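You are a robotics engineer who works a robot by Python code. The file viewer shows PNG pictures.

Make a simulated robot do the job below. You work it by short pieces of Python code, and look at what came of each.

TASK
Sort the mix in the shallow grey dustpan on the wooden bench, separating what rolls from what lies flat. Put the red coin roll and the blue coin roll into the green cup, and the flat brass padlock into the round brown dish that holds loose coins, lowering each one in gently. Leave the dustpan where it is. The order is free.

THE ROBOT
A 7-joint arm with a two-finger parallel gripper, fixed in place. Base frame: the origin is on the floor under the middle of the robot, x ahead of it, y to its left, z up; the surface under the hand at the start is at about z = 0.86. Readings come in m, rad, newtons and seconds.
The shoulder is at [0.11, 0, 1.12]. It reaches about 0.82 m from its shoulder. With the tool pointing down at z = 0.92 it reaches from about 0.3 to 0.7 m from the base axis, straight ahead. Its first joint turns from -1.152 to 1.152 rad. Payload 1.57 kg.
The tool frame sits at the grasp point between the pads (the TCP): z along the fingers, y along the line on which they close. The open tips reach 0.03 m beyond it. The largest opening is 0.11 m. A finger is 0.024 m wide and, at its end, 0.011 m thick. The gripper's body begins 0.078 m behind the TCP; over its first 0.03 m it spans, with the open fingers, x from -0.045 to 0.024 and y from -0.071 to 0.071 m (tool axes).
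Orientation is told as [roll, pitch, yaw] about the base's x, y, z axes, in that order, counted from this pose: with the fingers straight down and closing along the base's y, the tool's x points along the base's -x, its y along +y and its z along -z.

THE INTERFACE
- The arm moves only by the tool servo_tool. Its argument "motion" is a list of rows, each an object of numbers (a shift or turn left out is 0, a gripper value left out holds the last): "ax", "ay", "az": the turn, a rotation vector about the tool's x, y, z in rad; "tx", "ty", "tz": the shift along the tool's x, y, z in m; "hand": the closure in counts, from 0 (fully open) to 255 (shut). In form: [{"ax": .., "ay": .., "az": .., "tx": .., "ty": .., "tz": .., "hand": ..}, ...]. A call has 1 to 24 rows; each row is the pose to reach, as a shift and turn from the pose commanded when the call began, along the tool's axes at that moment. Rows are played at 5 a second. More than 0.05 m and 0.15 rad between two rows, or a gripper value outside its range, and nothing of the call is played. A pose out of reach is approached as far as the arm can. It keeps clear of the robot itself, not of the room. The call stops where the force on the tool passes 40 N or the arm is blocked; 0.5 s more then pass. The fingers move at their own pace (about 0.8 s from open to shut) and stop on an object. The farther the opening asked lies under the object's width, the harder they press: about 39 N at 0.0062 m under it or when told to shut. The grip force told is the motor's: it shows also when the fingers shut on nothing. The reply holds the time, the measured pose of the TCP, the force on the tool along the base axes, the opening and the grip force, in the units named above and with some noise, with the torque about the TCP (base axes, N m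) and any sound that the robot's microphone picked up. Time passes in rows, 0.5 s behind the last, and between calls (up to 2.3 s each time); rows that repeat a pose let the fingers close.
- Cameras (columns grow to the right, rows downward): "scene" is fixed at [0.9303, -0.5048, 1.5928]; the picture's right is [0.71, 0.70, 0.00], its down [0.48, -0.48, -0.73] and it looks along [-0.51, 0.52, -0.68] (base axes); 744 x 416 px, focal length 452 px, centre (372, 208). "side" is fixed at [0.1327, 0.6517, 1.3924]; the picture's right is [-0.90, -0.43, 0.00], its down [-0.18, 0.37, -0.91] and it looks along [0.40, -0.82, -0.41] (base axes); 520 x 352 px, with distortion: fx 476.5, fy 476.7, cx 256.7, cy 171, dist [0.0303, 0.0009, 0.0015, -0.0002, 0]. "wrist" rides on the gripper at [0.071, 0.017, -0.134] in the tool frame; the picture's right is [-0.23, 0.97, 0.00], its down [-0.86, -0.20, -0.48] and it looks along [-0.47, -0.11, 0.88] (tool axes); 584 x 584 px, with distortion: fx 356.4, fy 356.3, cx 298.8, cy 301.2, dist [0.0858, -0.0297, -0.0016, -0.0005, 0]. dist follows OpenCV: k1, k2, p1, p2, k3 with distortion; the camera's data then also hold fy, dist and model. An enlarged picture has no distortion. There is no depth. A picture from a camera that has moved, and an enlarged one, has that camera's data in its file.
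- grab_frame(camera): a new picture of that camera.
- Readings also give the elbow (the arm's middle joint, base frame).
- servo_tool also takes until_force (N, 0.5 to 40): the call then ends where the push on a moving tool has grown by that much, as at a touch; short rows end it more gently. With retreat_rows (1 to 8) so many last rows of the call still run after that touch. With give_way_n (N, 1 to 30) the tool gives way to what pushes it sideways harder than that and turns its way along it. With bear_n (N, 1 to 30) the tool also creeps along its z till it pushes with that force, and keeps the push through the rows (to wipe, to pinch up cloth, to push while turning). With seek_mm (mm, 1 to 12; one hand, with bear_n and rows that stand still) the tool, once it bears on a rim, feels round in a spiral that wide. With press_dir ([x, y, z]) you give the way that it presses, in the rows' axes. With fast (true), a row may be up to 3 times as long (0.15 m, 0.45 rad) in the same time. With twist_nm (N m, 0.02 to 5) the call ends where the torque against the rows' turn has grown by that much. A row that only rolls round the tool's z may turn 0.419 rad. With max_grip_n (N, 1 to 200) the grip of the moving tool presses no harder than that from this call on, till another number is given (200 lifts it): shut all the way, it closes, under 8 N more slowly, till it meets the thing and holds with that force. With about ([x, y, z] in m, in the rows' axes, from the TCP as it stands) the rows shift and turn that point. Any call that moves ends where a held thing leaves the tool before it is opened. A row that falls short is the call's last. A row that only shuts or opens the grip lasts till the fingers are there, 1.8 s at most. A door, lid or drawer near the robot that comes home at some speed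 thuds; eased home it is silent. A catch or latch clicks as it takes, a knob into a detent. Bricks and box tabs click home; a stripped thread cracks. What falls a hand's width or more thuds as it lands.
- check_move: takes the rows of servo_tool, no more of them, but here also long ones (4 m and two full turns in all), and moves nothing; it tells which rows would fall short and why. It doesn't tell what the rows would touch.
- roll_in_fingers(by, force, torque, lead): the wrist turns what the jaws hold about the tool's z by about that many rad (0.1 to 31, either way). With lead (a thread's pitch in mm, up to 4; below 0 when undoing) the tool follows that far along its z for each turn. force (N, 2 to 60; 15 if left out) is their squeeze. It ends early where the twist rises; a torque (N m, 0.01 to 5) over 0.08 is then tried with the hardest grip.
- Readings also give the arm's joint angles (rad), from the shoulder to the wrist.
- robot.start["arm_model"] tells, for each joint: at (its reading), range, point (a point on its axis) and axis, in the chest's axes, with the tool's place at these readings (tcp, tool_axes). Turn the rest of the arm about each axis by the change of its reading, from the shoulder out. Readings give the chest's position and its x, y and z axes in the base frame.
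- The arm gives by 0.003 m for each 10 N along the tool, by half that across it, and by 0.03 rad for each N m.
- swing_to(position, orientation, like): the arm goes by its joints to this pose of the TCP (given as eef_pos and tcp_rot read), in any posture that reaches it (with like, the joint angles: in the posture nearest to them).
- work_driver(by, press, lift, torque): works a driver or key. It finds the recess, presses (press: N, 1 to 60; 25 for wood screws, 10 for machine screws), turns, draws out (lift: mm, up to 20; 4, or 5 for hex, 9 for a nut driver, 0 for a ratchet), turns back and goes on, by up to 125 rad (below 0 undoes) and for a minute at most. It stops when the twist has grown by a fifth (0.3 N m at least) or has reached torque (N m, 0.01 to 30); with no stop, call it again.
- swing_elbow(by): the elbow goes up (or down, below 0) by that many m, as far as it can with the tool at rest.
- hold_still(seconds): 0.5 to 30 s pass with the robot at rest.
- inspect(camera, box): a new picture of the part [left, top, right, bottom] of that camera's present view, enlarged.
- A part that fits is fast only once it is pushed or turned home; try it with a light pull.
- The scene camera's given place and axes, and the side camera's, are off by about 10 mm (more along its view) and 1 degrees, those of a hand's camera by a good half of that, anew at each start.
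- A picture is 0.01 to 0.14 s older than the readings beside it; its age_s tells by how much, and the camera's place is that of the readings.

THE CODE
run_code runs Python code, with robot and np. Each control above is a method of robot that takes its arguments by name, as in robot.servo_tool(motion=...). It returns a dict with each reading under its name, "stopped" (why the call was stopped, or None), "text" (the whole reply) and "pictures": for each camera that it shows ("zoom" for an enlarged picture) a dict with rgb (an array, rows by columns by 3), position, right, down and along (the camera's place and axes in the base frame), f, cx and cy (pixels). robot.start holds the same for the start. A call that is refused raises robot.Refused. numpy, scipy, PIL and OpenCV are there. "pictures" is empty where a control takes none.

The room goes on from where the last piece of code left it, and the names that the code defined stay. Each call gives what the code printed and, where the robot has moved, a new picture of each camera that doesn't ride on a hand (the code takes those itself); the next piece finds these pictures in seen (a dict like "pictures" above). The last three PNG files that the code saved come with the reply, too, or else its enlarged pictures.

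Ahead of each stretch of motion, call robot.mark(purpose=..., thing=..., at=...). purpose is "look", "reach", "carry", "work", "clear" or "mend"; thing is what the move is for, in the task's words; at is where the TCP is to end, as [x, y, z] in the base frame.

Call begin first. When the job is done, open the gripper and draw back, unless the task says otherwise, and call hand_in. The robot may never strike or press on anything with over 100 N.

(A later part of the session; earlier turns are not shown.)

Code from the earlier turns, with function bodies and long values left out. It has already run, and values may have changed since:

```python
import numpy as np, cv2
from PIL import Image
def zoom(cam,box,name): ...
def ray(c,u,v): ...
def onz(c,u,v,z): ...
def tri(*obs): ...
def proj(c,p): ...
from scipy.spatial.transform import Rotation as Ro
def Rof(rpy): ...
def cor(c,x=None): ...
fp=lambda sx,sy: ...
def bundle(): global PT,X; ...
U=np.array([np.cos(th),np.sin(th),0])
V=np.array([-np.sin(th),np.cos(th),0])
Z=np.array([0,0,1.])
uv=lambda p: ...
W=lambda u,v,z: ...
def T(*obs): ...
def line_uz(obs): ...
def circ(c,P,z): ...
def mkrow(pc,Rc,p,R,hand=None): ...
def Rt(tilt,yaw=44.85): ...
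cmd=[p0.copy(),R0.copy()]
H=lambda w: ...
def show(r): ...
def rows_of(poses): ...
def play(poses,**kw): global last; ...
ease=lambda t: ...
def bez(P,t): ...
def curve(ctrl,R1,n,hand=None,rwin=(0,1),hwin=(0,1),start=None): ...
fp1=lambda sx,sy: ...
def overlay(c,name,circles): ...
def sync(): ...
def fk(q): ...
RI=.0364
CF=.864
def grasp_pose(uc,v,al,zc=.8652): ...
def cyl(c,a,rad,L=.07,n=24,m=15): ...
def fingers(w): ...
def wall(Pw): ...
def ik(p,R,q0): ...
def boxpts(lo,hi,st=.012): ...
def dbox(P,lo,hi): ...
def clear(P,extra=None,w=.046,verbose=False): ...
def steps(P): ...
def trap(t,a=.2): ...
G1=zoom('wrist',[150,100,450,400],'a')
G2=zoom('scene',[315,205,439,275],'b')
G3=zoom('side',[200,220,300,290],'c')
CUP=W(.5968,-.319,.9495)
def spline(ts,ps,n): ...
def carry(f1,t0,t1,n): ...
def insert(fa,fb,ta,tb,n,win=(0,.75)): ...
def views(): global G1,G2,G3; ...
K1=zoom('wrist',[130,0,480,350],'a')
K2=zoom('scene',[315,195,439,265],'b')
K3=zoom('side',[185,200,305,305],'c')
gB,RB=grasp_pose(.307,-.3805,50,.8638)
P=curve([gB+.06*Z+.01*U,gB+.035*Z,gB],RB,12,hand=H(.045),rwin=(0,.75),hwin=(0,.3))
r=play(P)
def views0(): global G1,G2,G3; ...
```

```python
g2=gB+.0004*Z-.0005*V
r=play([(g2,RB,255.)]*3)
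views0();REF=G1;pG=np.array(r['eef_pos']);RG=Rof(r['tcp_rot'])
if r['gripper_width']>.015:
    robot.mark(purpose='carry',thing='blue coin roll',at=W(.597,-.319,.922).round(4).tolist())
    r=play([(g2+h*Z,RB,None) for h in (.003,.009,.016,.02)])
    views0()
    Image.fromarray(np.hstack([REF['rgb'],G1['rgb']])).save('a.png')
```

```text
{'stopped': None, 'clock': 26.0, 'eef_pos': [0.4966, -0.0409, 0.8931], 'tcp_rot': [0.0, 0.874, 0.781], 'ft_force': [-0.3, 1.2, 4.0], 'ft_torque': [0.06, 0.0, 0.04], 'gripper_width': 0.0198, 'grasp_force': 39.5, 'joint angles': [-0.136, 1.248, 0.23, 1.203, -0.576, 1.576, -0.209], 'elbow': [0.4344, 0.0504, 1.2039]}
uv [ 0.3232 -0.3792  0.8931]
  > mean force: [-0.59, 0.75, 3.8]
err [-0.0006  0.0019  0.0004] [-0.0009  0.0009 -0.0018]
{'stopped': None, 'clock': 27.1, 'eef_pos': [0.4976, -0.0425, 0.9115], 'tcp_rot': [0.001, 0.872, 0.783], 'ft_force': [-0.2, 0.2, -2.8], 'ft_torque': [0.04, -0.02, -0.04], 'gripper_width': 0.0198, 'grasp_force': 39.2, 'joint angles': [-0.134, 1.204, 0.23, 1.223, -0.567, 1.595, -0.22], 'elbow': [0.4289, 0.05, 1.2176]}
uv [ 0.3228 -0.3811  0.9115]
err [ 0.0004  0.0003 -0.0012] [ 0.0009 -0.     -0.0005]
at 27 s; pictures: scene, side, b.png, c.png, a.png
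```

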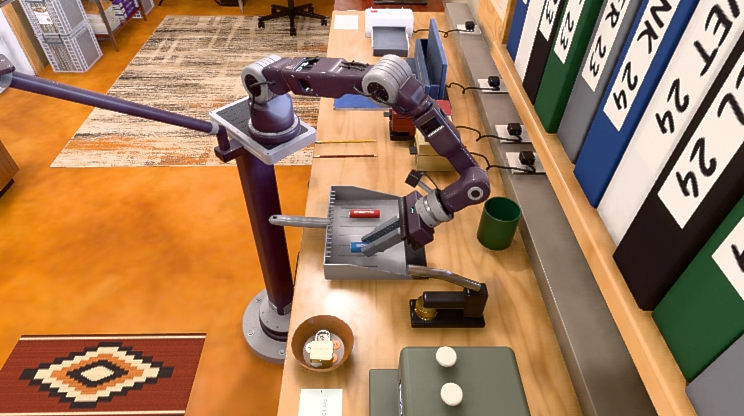

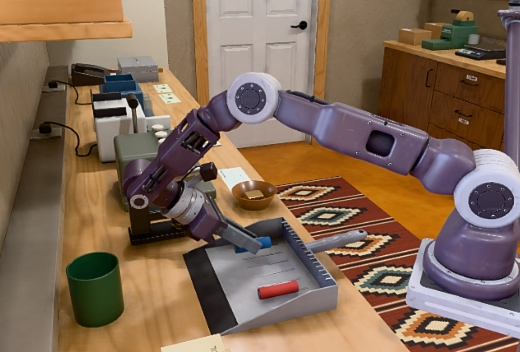

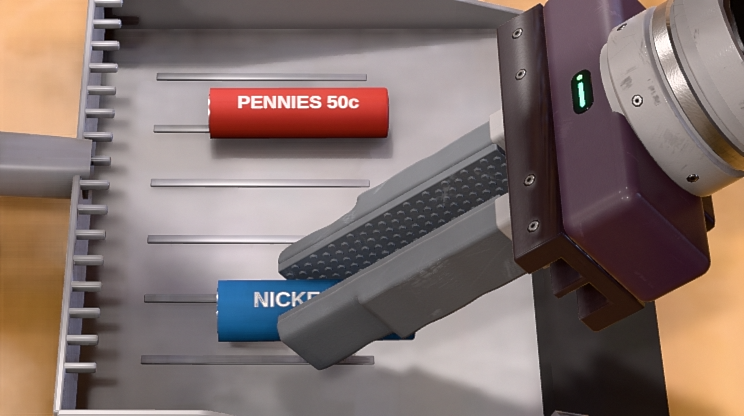

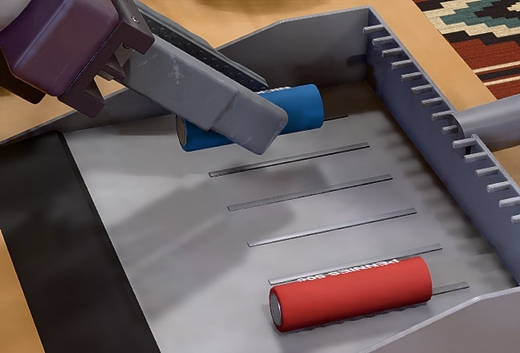

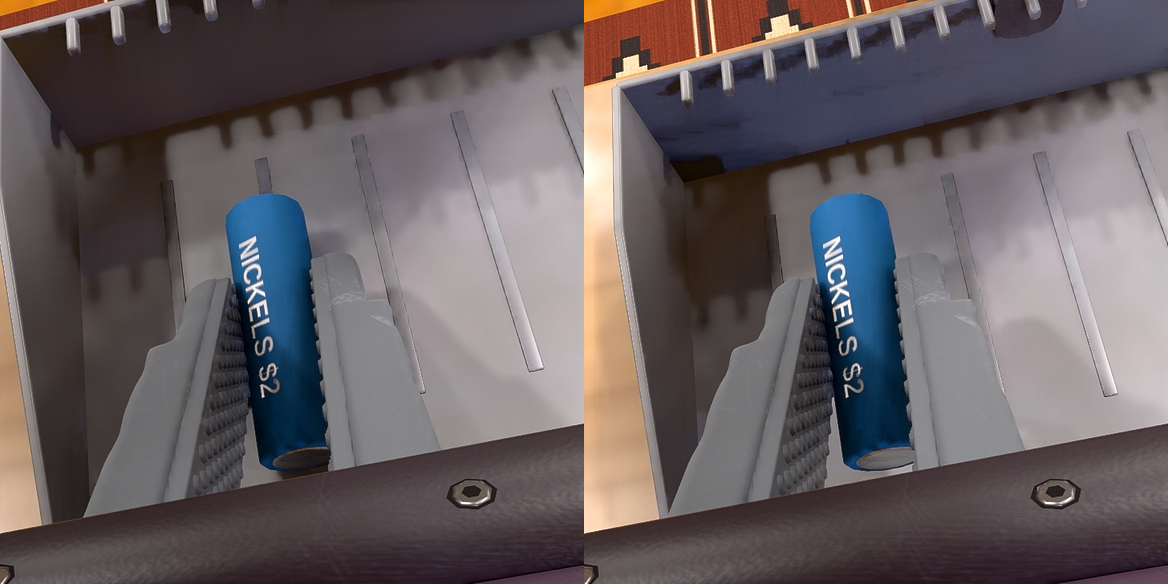

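```python
rad=.0107;FLOOR=.864
c_t=RG.T@(W(.307,-.3792,FLOOR+rad)-pG);c_t[1]=0;a_t=RB.T@U;foot_t=c_t-.035*a_t
print(c_t,foot_t,'near end px',proj(cor(REF),pG+RG@(c_t+.035*a_t)))
def carry(f1,t0,t1,n):
    f0=cmd[0]+cmd[1]@foot_t;v0=f0@V;v1=f1@V
    F=spline([0,.35,.58,.78,1],[f0,W(.375,v0+.45*(v1-v0),.92),W(.48,v0+.85*(v1-v0),.95),W(.555,v1,.968),f1],n)
    out=[]
    for i,f in enumerate(F):
        R=Rt(t0+(t1-t0)*trap(((i+1)/n)/.72,.22));out.append((f-R@foot_t,R,None))
    return out
f1=CUP-.004*U+.006*Z
P=carry(f1,50,-28,21)
steps(P);clear(P,extra=cyl(c_t,a_t,rad),w=.02)
print(robot.check_move(motion=rows_of(P))['text'])
Rl=cyl(c_t,a_t,rad)
for be in (3,6,9,12):
    R=Rt(-be);z=CF-(Rl@R.T)[:,2].min()
    for du in (.002,.004,.006,.008):
        p=CUP+du*U-R@c_t;p[2]=z;print(be,du,round(z,4),uv(p+R@foot_t-CUP)[0],round(wall(Rl@R.T+p),4),round(wall(fingers(.026)@R.T+p),4))
f2=CUP-.0135*U;f2[2]=.88
Q=insert(f1,f2,-28,-8,12,(0.0,.8))
for q in Q:
    print(uv(q[0]),round(wall(Rl@q[1].T+q[0]),4),round(wall(fingers(.02)@q[1].T+q[0]),4),end=' ');clear([q],w=.02)
print(robot.check_move(motion=rows_of(P[::2]+Q))['text'])
```

```text
[-0.00369998  0.          0.02424952] [ 1.87975814e-02 -4.40975204e-19  5.10610799e-02] near end px [314.2156545  451.03849506]
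max step 0.0198 0.11543182883560396
{'shelf': (0.021, 20), 'emb': (0.068, 0), 'mach': (0.178, 0), 'cream': (0.188, 20), 'cup': (0.003, 20), 'back': (0.042, 0), 'side': (0.028, 0), 'side2': (0.141, 0), 'bench': (0.021, 0)}
every row is in reach
3 0.002 0.9224 -0.0191 0.0048 0.0022
3 0.004 0.9224 -0.0171 0.0028 0.0031
3 0.006 0.9224 -0.0151 0.0008 0.0037
3 0.008 0.9224 -0.0131 -0.0012 0.0029
6 0.002 0.9227 -0.0176 0.006 0.0008
6 0.004 0.9227 -0.0156 0.004 0.0018
6 0.006 0.9227 -0.0136 0.002 0.0028
6 0.008 0.9227 -0.0116 -0.0 0.0035
9 0.002 0.9229 -0.016 0.0072 -0.0007
9 0.004 0.9229 -0.014 0.0052 0.0004
9 0.006 0.9229 -0.012 0.0032 0.0015
9 0.008 0.9229 -0.01 0.0012 0.0025
12 0.002 0.9229 -0.0144 0.0085 -0.0024
12 0.004 0.9229 -0.0124 0.0065 -0.0012
12 0.006 0.9229 -0.0104 0.0045 -0.0
12 0.008 0.9229 -0.0084 0.0025 0.0011
[ 0.5854 -0.319   1.008 ] 0.05 0.05 {'shelf': (0.035, 0), 'emb': (0.138, 0), 'mach': (0.25, 0), 'cream': (0.187, 0), 'cup': (0.026, 0), 'back': (0.257, 0), 'side': (0.224, 0), 'side2': (0.21, 0), 'bench': (0.113, 0)}
[ 0.5857 -0.319   1.0039] 0.024 0.05 {'shelf': (0.037, 0), 'emb': (0.137, 0), 'mach': (0.249, 0), 'cream': (0.186, 0), 'cup': (0.022, 0), 'back': (0.256, 0), 'side': (0.223, 0), 'side2': (0.209, 0), 'bench': (0.109, 0)}
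[ 0.5865 -0.319   0.9971] 0.021 0.05 {'shelf': (0.036, 0), 'emb': (0.135, 0), 'mach': (0.248, 0), 'cream': (0.183, 0), 'cup': (0.015, 0), 'back': (0.257, 0), 'side': (0.222, 0), 'side2': (0.208, 0), 'bench': (0.102, 0)}
[ 0.588  -0.319   0.9889] 0.0196 0.05 {'shelf': (0.033, 0), 'emb': (0.134, 0), 'mach': (0.247, 0), 'cream': (0.181, 0), 'cup': (0.007, 0), 'back': (0.261, 0), 'side': (0.225, 0), 'side2': (0.211, 0), 'bench': (0.094, 0)}
[ 0.59   -0.319   0.9805] 0.0179 0.0134 {'shelf': (0.029, 0), 'emb': (0.133, 0), 'mach': (0.246, 0), 'cream': (0.18, 0), 'cup': (0.0, 0), 'back': (0.268, 0), 'side': (0.229, 0), 'side2': (0.216, 0), 'bench': (0.085, 0)}
[ 0.5919 -0.319   0.9719] 0.0163 0.0111 {'shelf': (0.028, 0), 'emb': (0.133, 0), 'mach': (0.244, 0), 'cream': (0.178, 0), 'cup': (0.0, 0), 'back': (0.275, 0), 'side': (0.234, 0), 'side2': (0.221, 0), 'bench': (0.077, 0)}
[ 0.5935 -0.319   0.963 ] 0.0148 0.0111 {'shelf': (0.03, 0), 'emb': (0.133, 0), 'mach': (0.243, 0), 'cream': (0.176, 0), 'cup': (0.0, 0), 'back': (0.28, 0), 'side': (0.238, 0), 'side2': (0.225, 0), 'bench': (0.068, 0)}
[ 0.5946 -0.319   0.9543] 0.0092 0.0111 {'shelf': (0.034, 0), 'emb': (0.132, 0), 'mach': (0.242, 0), 'cream': (0.174, 0), 'cup': (0.0, 0), 'back': (0.283, 0), 'side': (0.238, 0), 'side2': (0.225, 0), 'bench': (0.06, 0)}
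[ 0.5948 -0.319   0.9458] 0.0037 0.0057 {'shelf': (0.035, 0), 'emb': (0.132, 0), 'mach': (0.241, 0), 'cream': (0.172, 0), 'cup': (0.0, 0), 'back': (0.28, 0), 'side': (0.234, 0), 'side2': (0.221, 0), 'bench': (0.051, 0)}
[ 0.5948 -0.319   0.9388] 0.0037 0.0052 {'shelf': (0.037, 0), 'emb': (0.132, 0), 'mach': (0.24, 0), 'cream': (0.17, 0), 'cup': (0.0, 0), 'back': (0.277, 0), 'side': (0.23, 0), 'side2': (0.217, 0), 'bench': (0.044, 0)}
[ 0.5948 -0.319   0.9346] 0.0037 0.0049 {'shelf': (0.038, 0), 'emb': (0.132, 0), 'mach': (0.24, 0), 'cream': (0.169, 0), 'cup': (0.0, 0), 'back': (0.276, 0), 'side': (0.228, 0), 'side2': (0.214, 0), 'bench': (0.04, 0)}
[ 0.5948 -0.319   0.9332] 0.0037 0.0047 {'shelf': (0.038, 0), 'emb': (0.132, 0), 'mach': (0.24, 0), 'cream': (0.169, 0), 'cup': (0.0, 0), 'back': (0.275, 0), 'side': (0.227, 0), 'side2': (0.213, 0), 'bench': (0.039, 0)}
every row is in reach
at 27 s; pictures: scene, side
```

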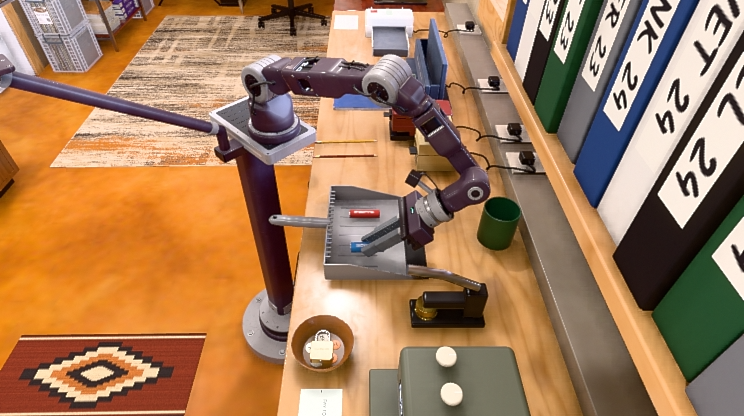

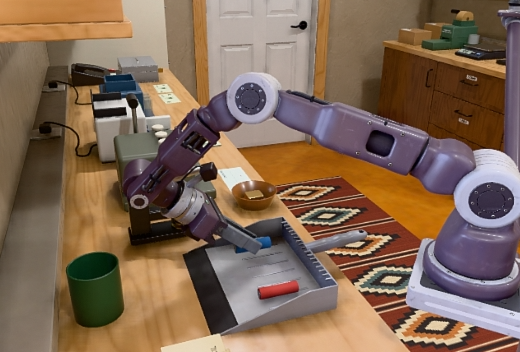

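```python
f1=CUP-.006*U+.007*Z
P=carry(f1,50,-31,21)
steps(P);clear(P,extra=cyl(c_t,a_t,rad),w=.02)
r=play(P)
views()
```

```text
max step 0.0195 0.11987151456005025
{'shelf': (0.031, 19), 'emb': (0.068, 0), 'mach': (0.178, 0), 'cream': (0.187, 20), 'cup': (0.005, 20), 'back': (0.042, 0), 'side': (0.028, 0), 'side2': (0.141, 0), 'bench': (0.021, 0)}
{'stopped': None, 'clock': 31.6, 'eef_pos': [0.6355, 0.1841, 1.0093], 'tcp_rot': [-0.001, -0.539, 0.783], 'ft_force': [1.2, 0.0, -2.1], 'ft_torque': [-0.04, 0.05, 0.01], 'gripper_width': 0.0198, 'grasp_force': 39.4, 'joint angles': [-0.021, 0.745, 0.492, 1.6, -0.264, 0.372, -0.246], 'elbow': [0.3561, 0.0194, 1.3496]}
uv [ 0.5804 -0.3177  1.0093]
err [-0.0011  0.0008 -0.0006] [-0.0021  0.0008 -0.0003]
at 32 s; pictures: scene, side, a.png, b.png, c.png
```

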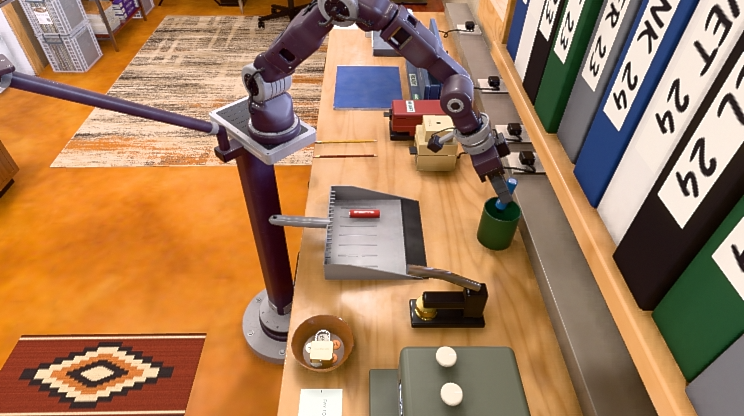

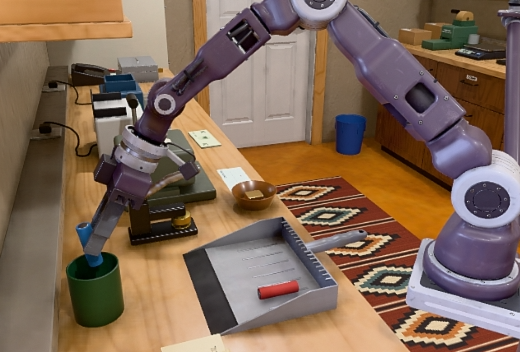

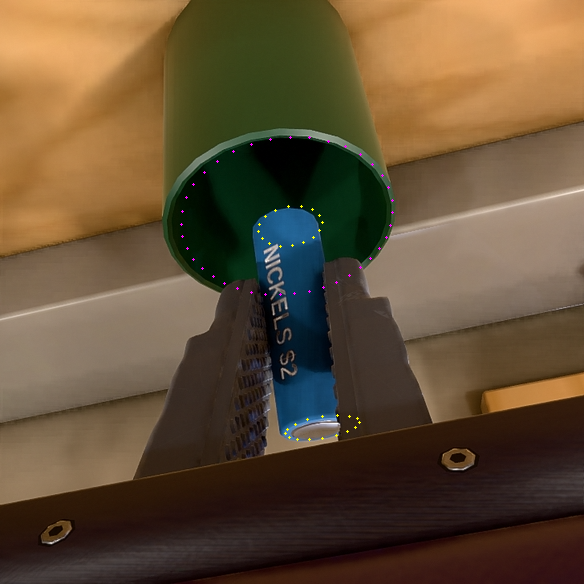

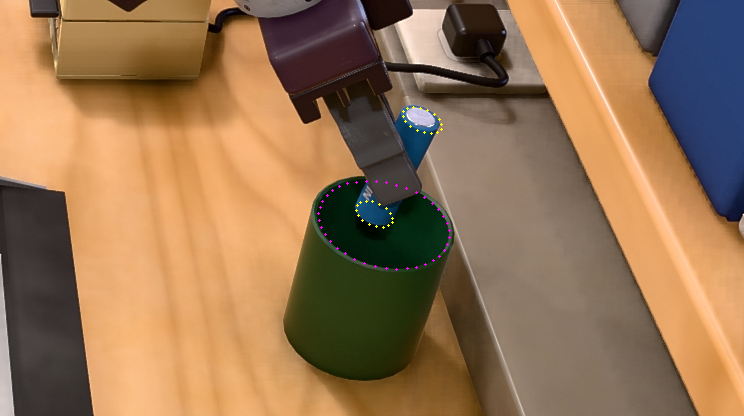

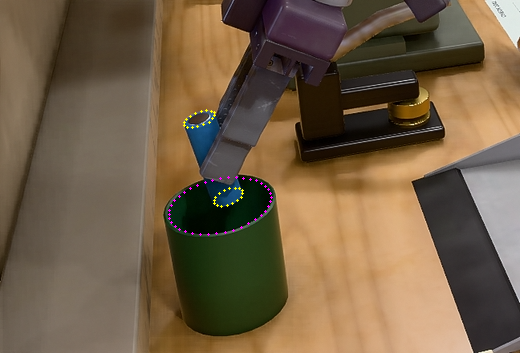

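```python
CUP=W(.597,-.3204,.9495)
f2=CUP-.0146*U-.0005*V;f2[2]=.878
Q=insert(f1,f2,-31,-6,14,(0.0,.82))
Q=Q[:-2]
zl=Q[-1][0][2]
Q+=[(Q[-1][0]-h*Z,Q[-1][1],None) for h in np.arange(.003,.0175,.0018)]
steps(Q);clear(Q,w=.02);print(len(Q),[(round(q[0][2],4),round(wall(Rl@q[1].T+q[0]),4),round(wall(fingers(.02)@q[1].T+q[0]),4)) for q in Q])
print(robot.check_move(motion=rows_of(Q))['text'])
r=play(Q,until_force=2.5)
views()
```

```text
max step 0.0083 0.0748620474716067
{'shelf': (0.025, 6), 'emb': (0.13, 20), 'mach': (0.237, 14), 'cream': (0.169, 20), 'cup': (0.0, 5), 'back': (0.246, 1), 'side': (0.214, 2), 'side2': (0.199, 2), 'bench': (0.024, 20)}
21 [(np.float64(1.0089), 0.05, 0.05), (np.float64(1.0057), np.float64(0.0319), 0.05), (np.float64(1.0006), np.float64(0.019), 0.05), (np.float64(0.9937), np.float64(0.0183), 0.05), (np.float64(0.9865), np.float64(0.0173), 0.05), (np.float64(0.9791), np.float64(0.0161), np.float64(0.012)), (np.float64(0.9714), np.float64(0.015), np.float64(0.0115)), (np.float64(0.9634), np.float64(0.014), np.float64(0.0112)), (np.float64(0.9554), np.float64(0.0093), np.float64(0.011)), (np.float64(0.9476), np.float64(0.0031), np.float64(0.0057)), (np.float64(0.9404), np.float64(0.003), np.float64(0.0054)), (np.float64(0.935), np.float64(0.003), np.float64(0.0051)), (np.float64(0.932), np.float64(0.003), np.float64(0.005)), (np.float64(0.9302), np.float64(0.003), np.float64(0.0049)), (np.float64(0.9284), np.float64(0.003), np.float64(0.0048)), (np.float64(0.9266), np.float64(0.003), np.float64(0.0047)), (np.float64(0.9248), np.float64(0.003), np.float64(0.0046)), (np.float64(0.923), np.float64(0.003), np.float64(0.0045)), (np.float64(0.9212), np.float64(0.003), np.float64(0.0044)), (np.float64(0.9194), np.float64(0.003), np.float64(0.0043)), (np.float64(0.9176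), np.float64(0.003), np.float64(0.0042))]
every row is in reach
{'stopped': "stopped in row 21: the force on the tool changed by as much as was asked; the commanded pose now lies on the row's line, as far along as the tool got", 'clock': 37.2, 'eef_pos': [0.648, 0.1928, 0.9233], 'tcp_rot': [0.001, -0.105, 0.785], 'ft_force': [0.5, -0.1, -1.2], 'ft_torque': [-0.03, 0.02, 0.03], 'gripper_width': 0.0198, 'grasp_force': 38.8, 'joint angles': [-0.241, 1.124, 0.431, 0.974, -0.412, 1.018, -0.162], 'elbow': [0.4086, 0.0868, 1.2394]}
uv [ 0.5954 -0.3203  0.9233]
  > stopped in row 21: the force on the tool changed by as much as was asked; the commanded pose now lies on the row's line, as far along as the tool got
err [-0.0007  0.0001  0.0057] [0.0009 0.0005 0.0023]
at 37 s; pictures: scene, side, a.png, b.png, c.png
```

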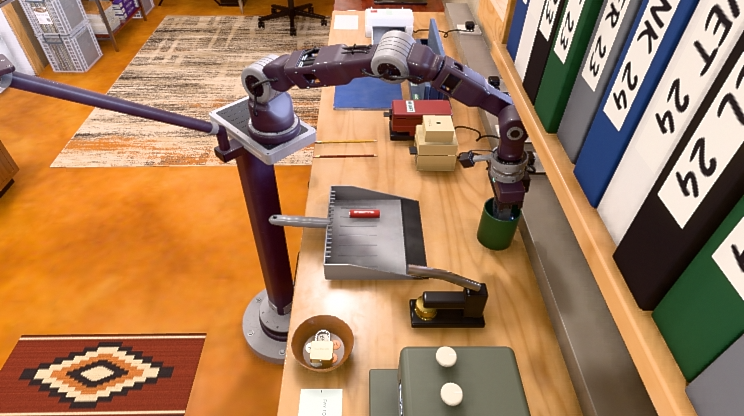

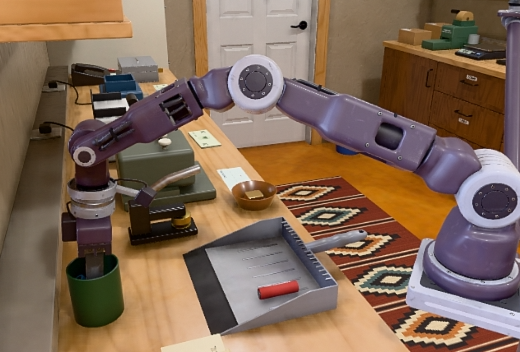

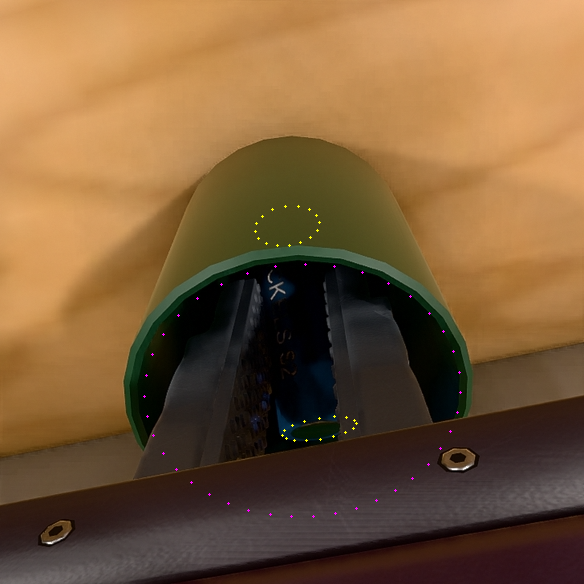

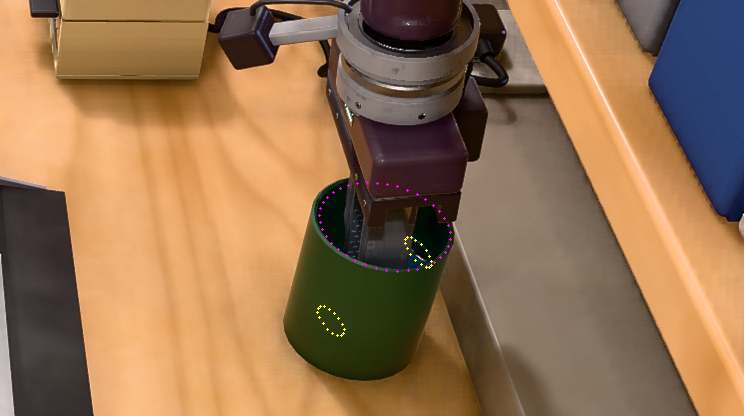

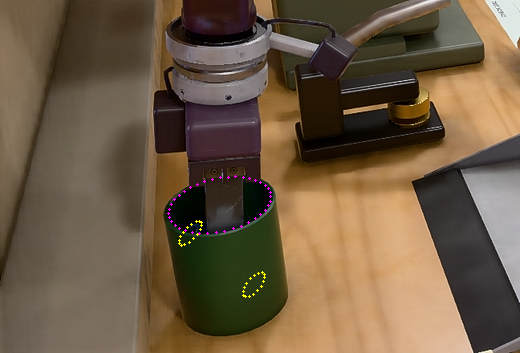

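```python
cmd[0]=np.r_[Q[-1][0][:2],cmd[0][2]];cmd[1]=Q[-1][1].copy()
tip_t=np.array([0,0,.03])
def withdraw(t0,t1,n,ue=-.002):
    a=cmd[0]+cmd[1]@tip_t;b=CUP+ue*U+.013*Z;out=[]
    for i in range(1,n+1):
        s=trap(i/n,.3);g=ease(np.clip((s-.25)/.75,0,1));R=Rt(t0+(t1-t0)*g)
        f=a+(b-a)*g;f[2]=a[2]+(b[2]-a[2])*s;out.append((f-R@tip_t,R,None))
    return out
Wd=withdraw(-6,-24,9,-.004)
steps(Wd);clear(Wd,w=.026);print([round(float(wall(fingers(.0255)@q[1].T+q[0])),4) for q in Wd])
robot.mark(purpose='clear',thing='blue coin roll',at=Wd[-1][0].round(4).tolist())
r=play([(cmd[0].copy(),cmd[1].copy(),H(.0255))]*2)
if r['gripper_width']>.023 and np.linalg.norm(r['ft_force'])<4:
    r=play(Wd)
G1=zoom('wrist',[150,130,450,430],'a');G1['cam']='wrist'
Image.fromarray((255*(G1['rgb']/255.)**.55).astype(np.uint8)).save('a.png')
G2=zoom('scene',[440,180,564,260],'b');G2['cam']='scene'
G3=zoom('side',[40,235,160,335],'c');G3['cam']='side'
```

```text
max step 0.0113 0.09743714387924306
{'shelf': (0.029, 4), 'emb': (0.13, 5), 'mach': (0.237, 0), 'cream': (0.17, 0), 'cup': (0.0, 0), 'back': (0.251, 7), 'side': (0.215, 6), 'side2': (0.202, 6), 'bench': (0.031, 0)}
[0.0022, 0.0025, 0.003, 0.0079, 0.0071, 0.0071, 0.0085, 0.05, 0.05]
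{'stopped': None, 'clock': 38.2, 'eef_pos': [0.648, 0.1928, 0.9234], 'tcp_rot': [0.001, -0.105, 0.785], 'ft_force': [0.7, 1.4, -0.4], 'ft_torque': [0.03, -0.03, 0.04], 'gripper_width': 0.0256, 'grasp_force': 0.1, 'joint angles': [-0.241, 1.124, 0.431, 0.974, -0.412, 1.018, -0.162], 'elbow': [0.4086, 0.0868, 1.2394]}
uv [ 0.5954 -0.3203  0.9234]
  > mean force: [-0.37, 0.23, -0.1]
err [-0.0007  0.0001  0.0001] [0.0009 0.0005 0.0023]
{'stopped': None, 'clock': 40.5, 'eef_pos': [0.6389, 0.1821, 0.989], 'tcp_rot': [0.001, -0.42, 0.781], 'ft_force': [0.1, -0.3, -0.2], 'ft_torque': [0.02, 0.03, 0.01], 'gripper_width': 0.0256, 'grasp_force': 0.0, 'joint angles': [-0.086, 0.817, 0.447, 1.477, -0.291, 0.525, -0.218], 'elbow': [0.3695, 0.0336, 1.3297]}
uv [ 0.5814 -0.3215  0.989 ]
err [ 0.0012 -0.0004 -0.0009] [ 0.0014 -0.0002 -0.0014]
at 41 s; pictures: scene, side, a.png, b.png, c.png
```

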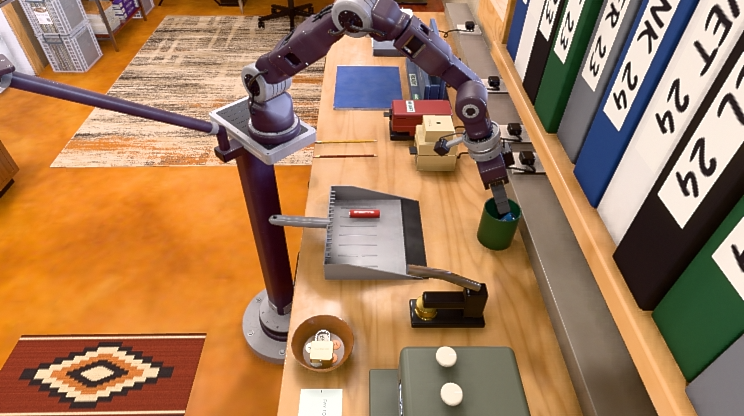

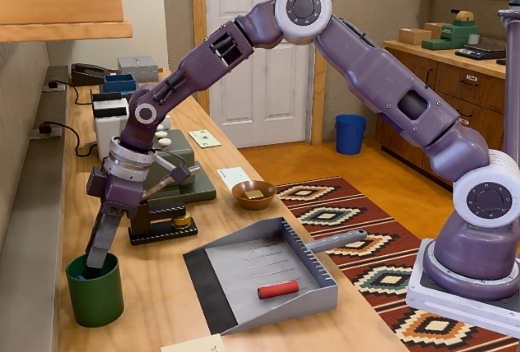

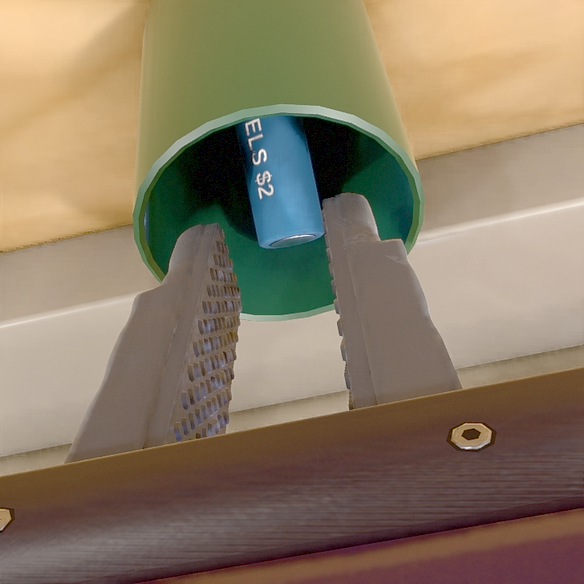

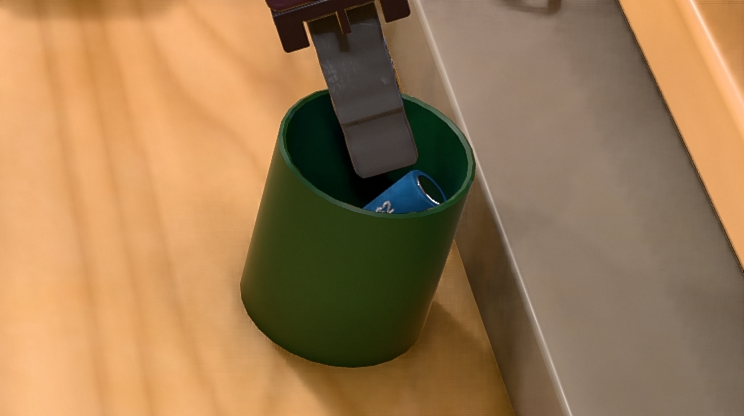

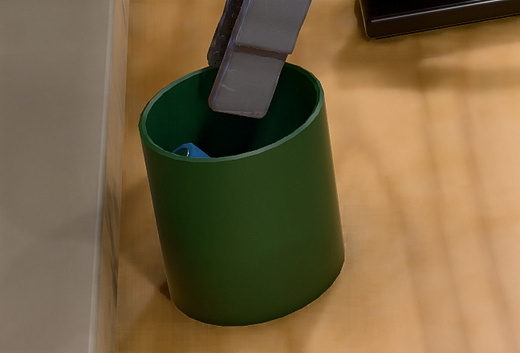

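```python
print('top',T((G1,295,240),(G2,431,190)))
print('cup',[ (z,uv(np.r_[circ(G1,[(146,215),(165,165),(230,125),(300,115),(370,137),(410,195),(270,315),(320,311),(160,268)],z)[0],0]),circ(G1,[(146,215),(165,165),(230,125),(300,115),(370,137),(410,195),(270,315),(320,311),(160,268)],z)[1]) for z in (.948,.95,.952)])
from scipy.optimize import minimize
C0=np.r_[CUP[:2],CF]
b0=C0-.0152*U+.0066*Z;bd=np.cos(np.radians(52))*U+np.sin(np.radians(52))*Z
def dblue(Pw):
    q=Pw-b0;s=q@bd;rr=np.linalg.norm(q-np.outer(s,bd),axis=1)-.0107;a=np.maximum(-s,s-.07)
    return np.where((rr>0)&(a>0),np.hypot(rr,a),np.maximum(rr,a)).min()
def wall2(Pw):
    d=RI-np.linalg.norm(Pw[:,:2]-CUP[:2],axis=1);h=Pw[:,2]-CUP[2]
    return np.maximum(d,h).min()
Fo=fingers(.023);Fi=np.r_[boxpts([-.012,.0095,.0],[.012,.0225,.03],.004),boxpts([-.012,-.0225,.0],[.012,-.0095,.03],.004)]
def conf(x):
    al,yaw,tu,tv=x[:4]*100
    pg,Rg=grasp_pose(.3,0,al,.8648);c=Rg.T@(W(.3,0,.8735)-pg);a=Rg.T@U
    R=Ro.from_rotvec(np.radians(-tu)*V+np.radians(tv)*U).as_matrix()@Rt(0,44.85+yaw)
    p=C0+W(*x[4:]/10)-R@c
    return p,R,c,a
def cons(x):
    p,R,c,a=conf(x);Pr=cyl(c,a,.0095,n=16,m=12)@R.T+p
    return 100*np.array([wall2(Pr)-.002,dblue(Pr),Pr[:,2].min()-CF,wall2(Fo@R.T+p)-.0015,dblue(Fi@R.T+p)-.001])
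rng=np.random.default_rng(0)
for yaw in (0,15,30,60,90,120,150,175):
    x0=np.array([.5,yaw/100,.05,0,0,0,.7])
    s=minimize(lambda x:x[6],x0,constraints={'type':'ineq','fun':cons},bounds=[(.35,.58),(yaw/100-.05,yaw/100+.05),(0,.25),(-.2,.2),(-.3,.3),(-.3,.3),(0,1)],method='SLSQP',options=dict(maxiter=60))
    print(yaw,(s.x*100).round(1),cons(s.x).round(2))
```

```text
top (array([ 0.6241, -0.3193,  0.9277]), [0.0002, 0.0002])
cup [(0.948, array([ 0.5991, -0.3207,  0.    ]), np.float64(0.0376)), (0.95, array([ 0.5971, -0.3205,  0.    ]), np.float64(0.0371)), (0.952, array([ 0.5952, -0.3203,  0.    ]), np.float64(0.0366))]
0 [58.  -5.   0.   9.8 -3.1  5.8 54.9] [ 0.16  0.06  2.06 -0.    0.  ]
15 [ 58.   20.   25.  -20.   12.8  -5.5  78.7] [0.15 0.03 4.37 0.   0.36]
30 [55.  25.   0.   7.4 -5.5  3.5 57.8] [ 0.26  0.    2.33 -0.    0.  ]
60 [58.  55.   0.  -0.  -3.2 -7.2 59.6] [ 0.    0.32  2.49 -0.    0.04]
90 [ 58.   95.    0.   -0.8 -10.6   3.6  65.2] [ 0.2   0.    3.07 -0.    0.  ]
120 [ 58.  115.   12.6  20.   -4.6  22.8  82. ] [-0.    0.01  4.65 -0.    1.44]
150 [ 58.  145.   12.4 -11.4  -5.   -6.4  69.6] [ 0.   -0.    3.94 -0.   -0.  ]
175 [ 35.  180.   25.   20.   22.7  23.8  14.3] [-3.31 -0.01 -0.02 -2.68 -0.38]
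at 41 s; pictures: none, as the robot has not moved
```

```python
gR,RR=grasp_pose(.300,-.2592,50,.8648)
a=cmd[0]+cmd[1]@tip_t;b=gR+RR@tip_t;n=22
F=spline([0,.2,.45,.7,.86,1],[a,W(.53,-.313,.964),W(.405,-.285,.94),W(.312,-.262,.912),W(.295,-.2592,.888),b],n)
P=[]
for i,f in enumerate(F):
    t=(i+1)/n;R=Rt(-24+74*trap((t-.12)/.72,.22));P.append((f-R@tip_t,R,H(.0255+.0195*ease(np.clip((t-.2)/.3,0,1)))))
steps(P);clear(P);print(np.array([uv(q[0]+q[1]@tip_t) for q in P]))
ck=robot.check_move(motion=rows_of(P))['text'];print(ck)
```

```text
max step 0.0212 0.10453441842105413
{'shelf': (0.039, 0), 'emb': (0.133, 0), 'mach': (0.246, 0), 'cream': (0.1, 21), 'cup': (0.008, 0), 'back': (0.053, 21), 'side': (0.128, 21), 'side2': (0.017, 17), 'bench': (0.002, 21)}
[[ 0.5886 -0.3201  0.963 ]
 [ 0.5768 -0.319   0.9639]
 [ 0.5596 -0.3171  0.9646]
 [ 0.5388 -0.3144  0.9645]
 [ 0.5165 -0.3107  0.9628]
 [ 0.4937 -0.3062  0.9596]
 [ 0.4707 -0.3012  0.9553]
 [ 0.4476 -0.2957  0.9502]
 [ 0.4249 -0.2901  0.9448]
 [ 0.4028 -0.2844  0.9395]
 [ 0.3817 -0.2791  0.9345]
 [ 0.3619 -0.2741  0.9297]
 [ 0.344  -0.2696  0.9249]
 [ 0.3286 -0.2658  0.9199]
 [ 0.3161 -0.2629  0.9144]
 [ 0.3069 -0.2609  0.9082]
 [ 0.3009 -0.2598  0.9015]
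 [ 0.2971 -0.2593  0.8945]
 [ 0.2949 -0.2592  0.8874]
 [ 0.2934 -0.2592  0.8809]
 [ 0.2925 -0.2592  0.8759]
 [ 0.2923 -0.2592  0.874 ]]
every row is in reach
at 41 s; pictures: scene, side
```

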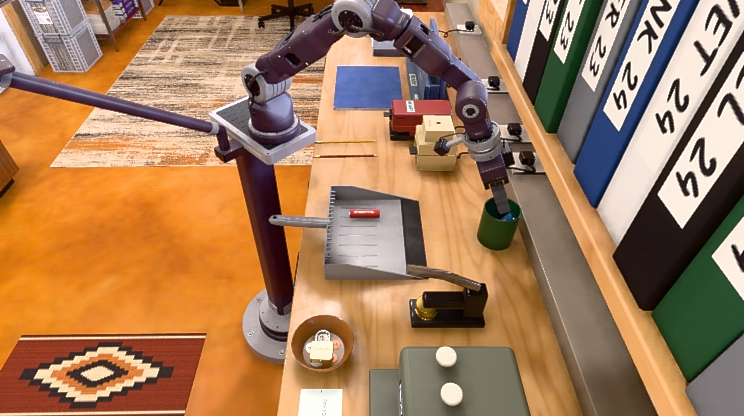

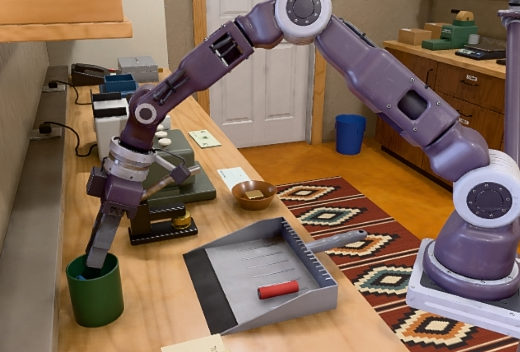

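```python
robot.mark(purpose='reach',thing='red coin roll',at=gR.round(4).tolist())
P=[(p+.0007*Z,R,h) for p,R,h in P]
r=play(P)
views0()
print('corner',uv(np.array(r['eef_pos'])+Rof(r['tcp_rot'])@[-.012,0,.03]))
```

```text
{'stopped': None, 'clock': 45.2, 'eef_pos': [0.4076, 0.0384, 0.8931], 'tcp_rot': [-0.002, 0.868, 0.784], 'ft_force': [0.4, -0.4, 0.5], 'ft_torque': [0.03, -0.03, 0.02], 'gripper_width': 0.0436, 'grasp_force': 0.1, 'joint angles': [-0.342, 1.096, 0.206, 1.607, -0.393, 1.351, 0.01], 'elbow': [0.4014, 0.1092, 1.2482]}
uv [ 0.3161 -0.2602  0.8931]
err [ 0.0013 -0.0002 -0.0009] [ 0.0024 -0.0042  0.0027]
corner [ 0.3009 -0.2603  0.8646]
at 45 s; pictures: scene, side, a.png, b.png, c.png
```

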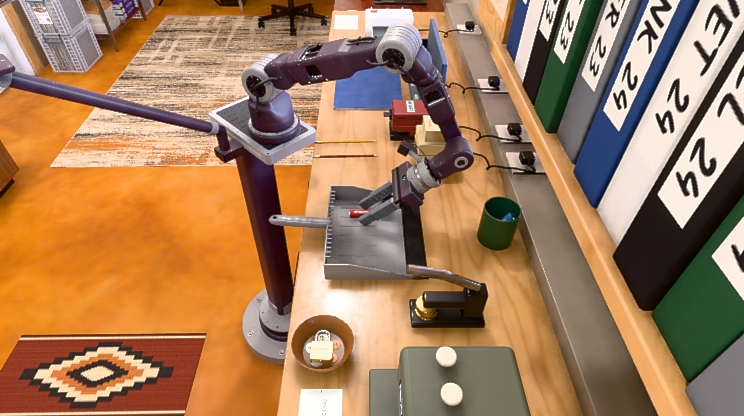

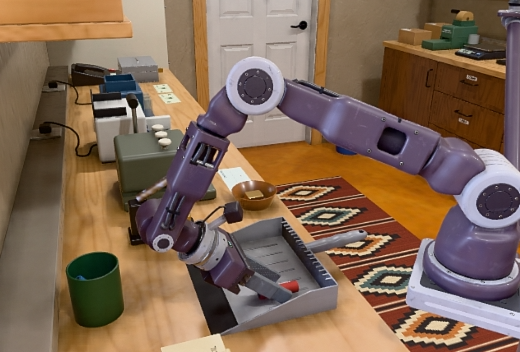

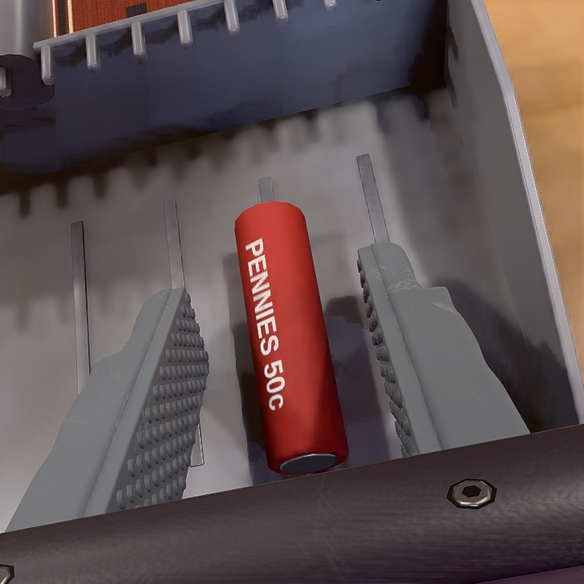

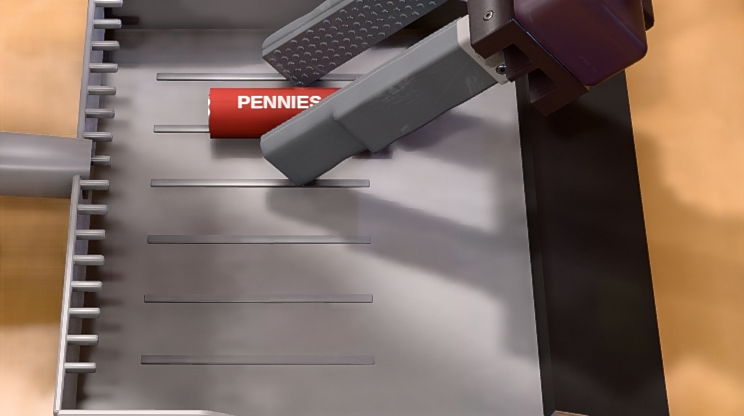

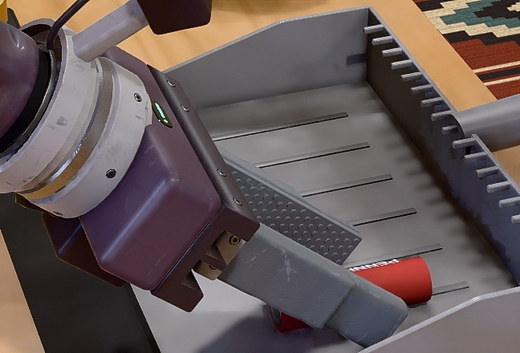

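```python
r=play([(cmd[0].copy(),RR,255.)])
views0();REF=G1;pG=np.array(r['eef_pos']);RG=Rof(r['tcp_rot'])
rad=.0096
c_t=RG.T@(W(.300,-.260,FLOOR+rad)-pG);c_t[1]=0;a_t=RR.T@U;foot_t=c_t-.035*a_t
print(c_t,foot_t,'near end px',proj(cor(REF),pG+RG@(c_t+.035*a_t)))
Rl=cyl(c_t,a_t,rad)
def carry(f1,t0,t1,n):
    f0=cmd[0]+cmd[1]@foot_t;v0=f0@V;v1=f1@V
    F=spline([0,.2,.46,.66,.82,1],[f0,W(f0@U+.012,v0+.04*(v1-v0),.897),W(.375,v0+.45*(v1-v0),.921),W(.48,v0+.85*(v1-v0),.95),W(.555,v1,.968),f1],n)
    out=[]
    for i,f in enumerate(F):
        R=Rt(t0+(t1-t0)*trap(((i+1)/n-.13)/.65,.22));out.append((f-R@foot_t,R,None))
    return out
f1=CUP-.008*U+.008*Z
P=carry(f1,50,-31,24)
steps(P);clear(P,extra=Rl,w=.018)
print(robot.check_move(motion=rows_of(P))['text'])
```

```text
{'stopped': None, 'clock': 46.0, 'eef_pos': [0.4077, 0.0384, 0.8931], 'tcp_rot': [-0.002, 0.868, 0.784], 'ft_force': [-0.5, -0.2, 0.3], 'ft_torque': [-0.03, -0.01, 0.04], 'gripper_width': 0.0177, 'grasp_force': 38.8, 'joint angles': [-0.342, 1.096, 0.206, 1.607, -0.393, 1.351, 0.01], 'elbow': [0.4014, 0.1092, 1.2482]}
uv [ 0.3161 -0.2603  0.8931]
  > mean force: [0.06, -0.37, -0.04]
err [ 0.0014 -0.0002 -0.0009] [ 0.0024 -0.0042  0.0027]
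[-0.00445839  0.          0.02490528] [ 1.80391804e-02 -4.40975204e-19  5.17168393e-02] near end px [309.23458355 461.5748104 ]
max step 0.0191 0.11618316026589508
{'shelf': (0.031, 22), 'emb': (0.137, 23), 'mach': (0.249, 22), 'cream': (0.103, 0), 'cup': (0.006, 23), 'back': (0.032, 0), 'side': (0.129, 0), 'side2': (0.031, 0), 'bench': (0.004, 0)}
every row is in reach
at 46 s; pictures: scene, side, a.png, b.png, c.png
```

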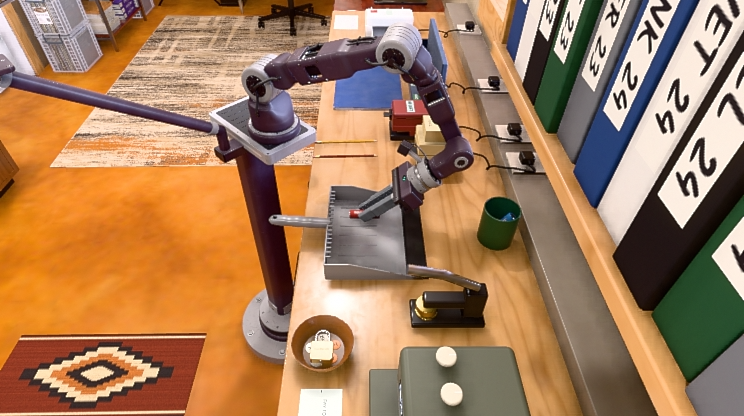

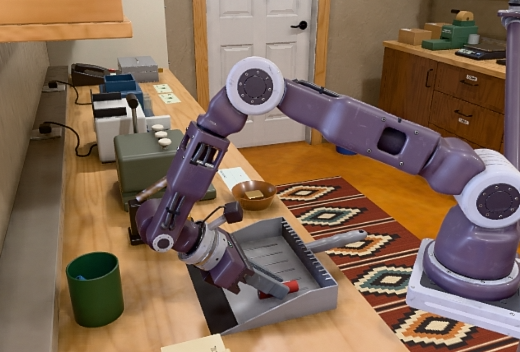

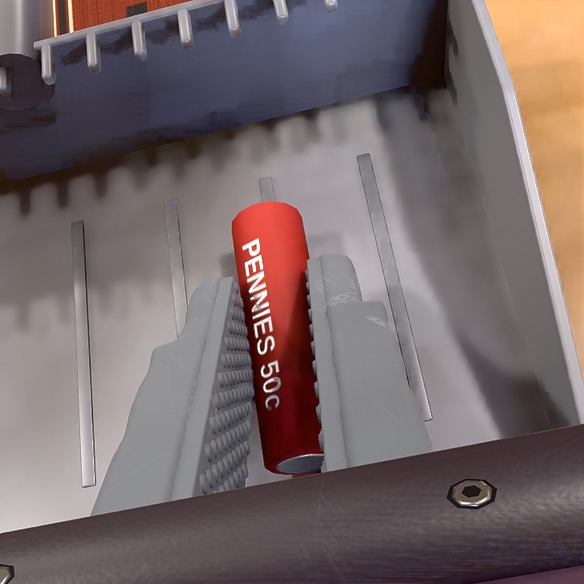

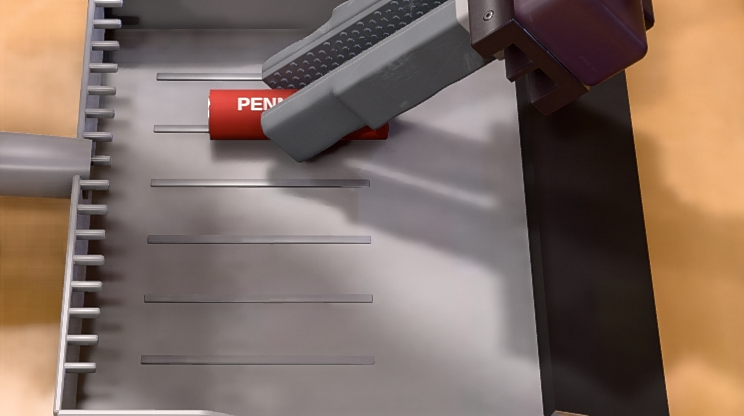

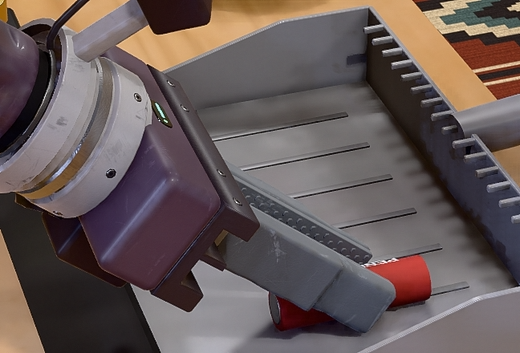

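```python
robot.mark(purpose='carry',thing='red coin roll',at=W(.589,-.3205,.945).round(4).tolist())
r=play(P)
views()
if not r['stopped']:
    for be in (0,2,4):
        R=Rt(-be)
        for du in (-.004,-.003,-.002,-.001,0):
            for z in np.arange(.08,.04,-.0005):
                p=C0+du*U+z*Z-R@c_t
                if dblue(Rl@R.T+p)<0:break
            print(be,du,uv(p),uv(p+R@foot_t-C0),round(wall(Rl@R.T+p),4),round(wall(fingers(.0177)@R.T+p),4),round(wall(fingers(.023)@R.T+p),4))
```

```text
{'stopped': None, 'clock': 51.1, 'eef_pos': [0.6369, 0.1811, 1.0105], 'tcp_rot': [0.0, -0.536, 0.788], 'ft_force': [0.2, 1.0, -2.0], 'ft_torque': [-0.01, 0.01, 0.03], 'gripper_width': 0.0177, 'grasp_force': 38.6, 'joint angles': [-0.031, 0.747, 0.473, 1.58, -0.211, 0.387, -0.3], 'elbow': [0.3565, 0.0173, 1.3507]}
uv [ 0.5793 -0.3208  1.0105]
err [ 0.0013  0.0007 -0.0006] [-0.0036  0.0036  0.0052]
0 -0.004 [ 0.5885 -0.3204  0.9439] [-0.0265  0.      0.0282] 0.0025 0.0034 0.0013
0 -0.003 [ 0.5895 -0.3204  0.9449] [-0.0255 -0.      0.0292] 0.0035 0.004 0.0019
0 -0.002 [ 0.5905 -0.3204  0.9464] [-0.0245  0.      0.0307] 0.0045 0.0046 0.0024
0 -0.001 [ 0.5915 -0.3204  0.9474] [-0.0235 -0.      0.0317] 0.0055 0.0052 0.003
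0 0 [ 0.5925 -0.3204  0.9484] [-0.0225  0.      0.0327] 0.0065 0.0058 0.0035
2 -0.004 [ 0.5877 -0.3204  0.9422] [-0.0255 -0.      0.0259] 0.0033 0.0027 0.0006
2 -0.003 [ 0.5887 -0.3204  0.9437] [-0.0245 -0.      0.0274] 0.0043 0.0034 0.0013
2 -0.002 [ 0.5897 -0.3204  0.9447] [-0.0235 -0.      0.0284] 0.0053 0.004 0.0019
2 -0.001 [ 0.5907 -0.3204  0.9462] [-0.0225 -0.      0.0299] 0.0063 0.0046 0.0024
2 0 [ 0.5917 -0.3204  0.9477] [-0.0215 -0.      0.0314] 0.0073 0.0052 0.003
4 -0.004 [ 0.5868 -0.3204  0.944 ] [-0.0246 -0.      0.0272] 0.0041 0.002 -0.0
4 -0.003 [ 0.5878 -0.3204  0.9455] [-0.0236 -0.      0.0287] 0.0051 0.0028 0.0007
4 -0.002 [ 0.5888 -0.3204  0.9465] [-0.0226 -0.      0.0297] 0.0061 0.0034 0.0013
4 -0.001 [ 0.5898 -0.3204  0.948 ] [-0.0216 -0.      0.0312] 0.0071 0.0041 0.0019
4 0 [ 0.5908 -0.3204  0.9495] [-0.0206 -0.      0.0327] 0.0081 0.0095 0.0074
at 51 s; pictures: scene, side, a.png, b.png, c.png
```

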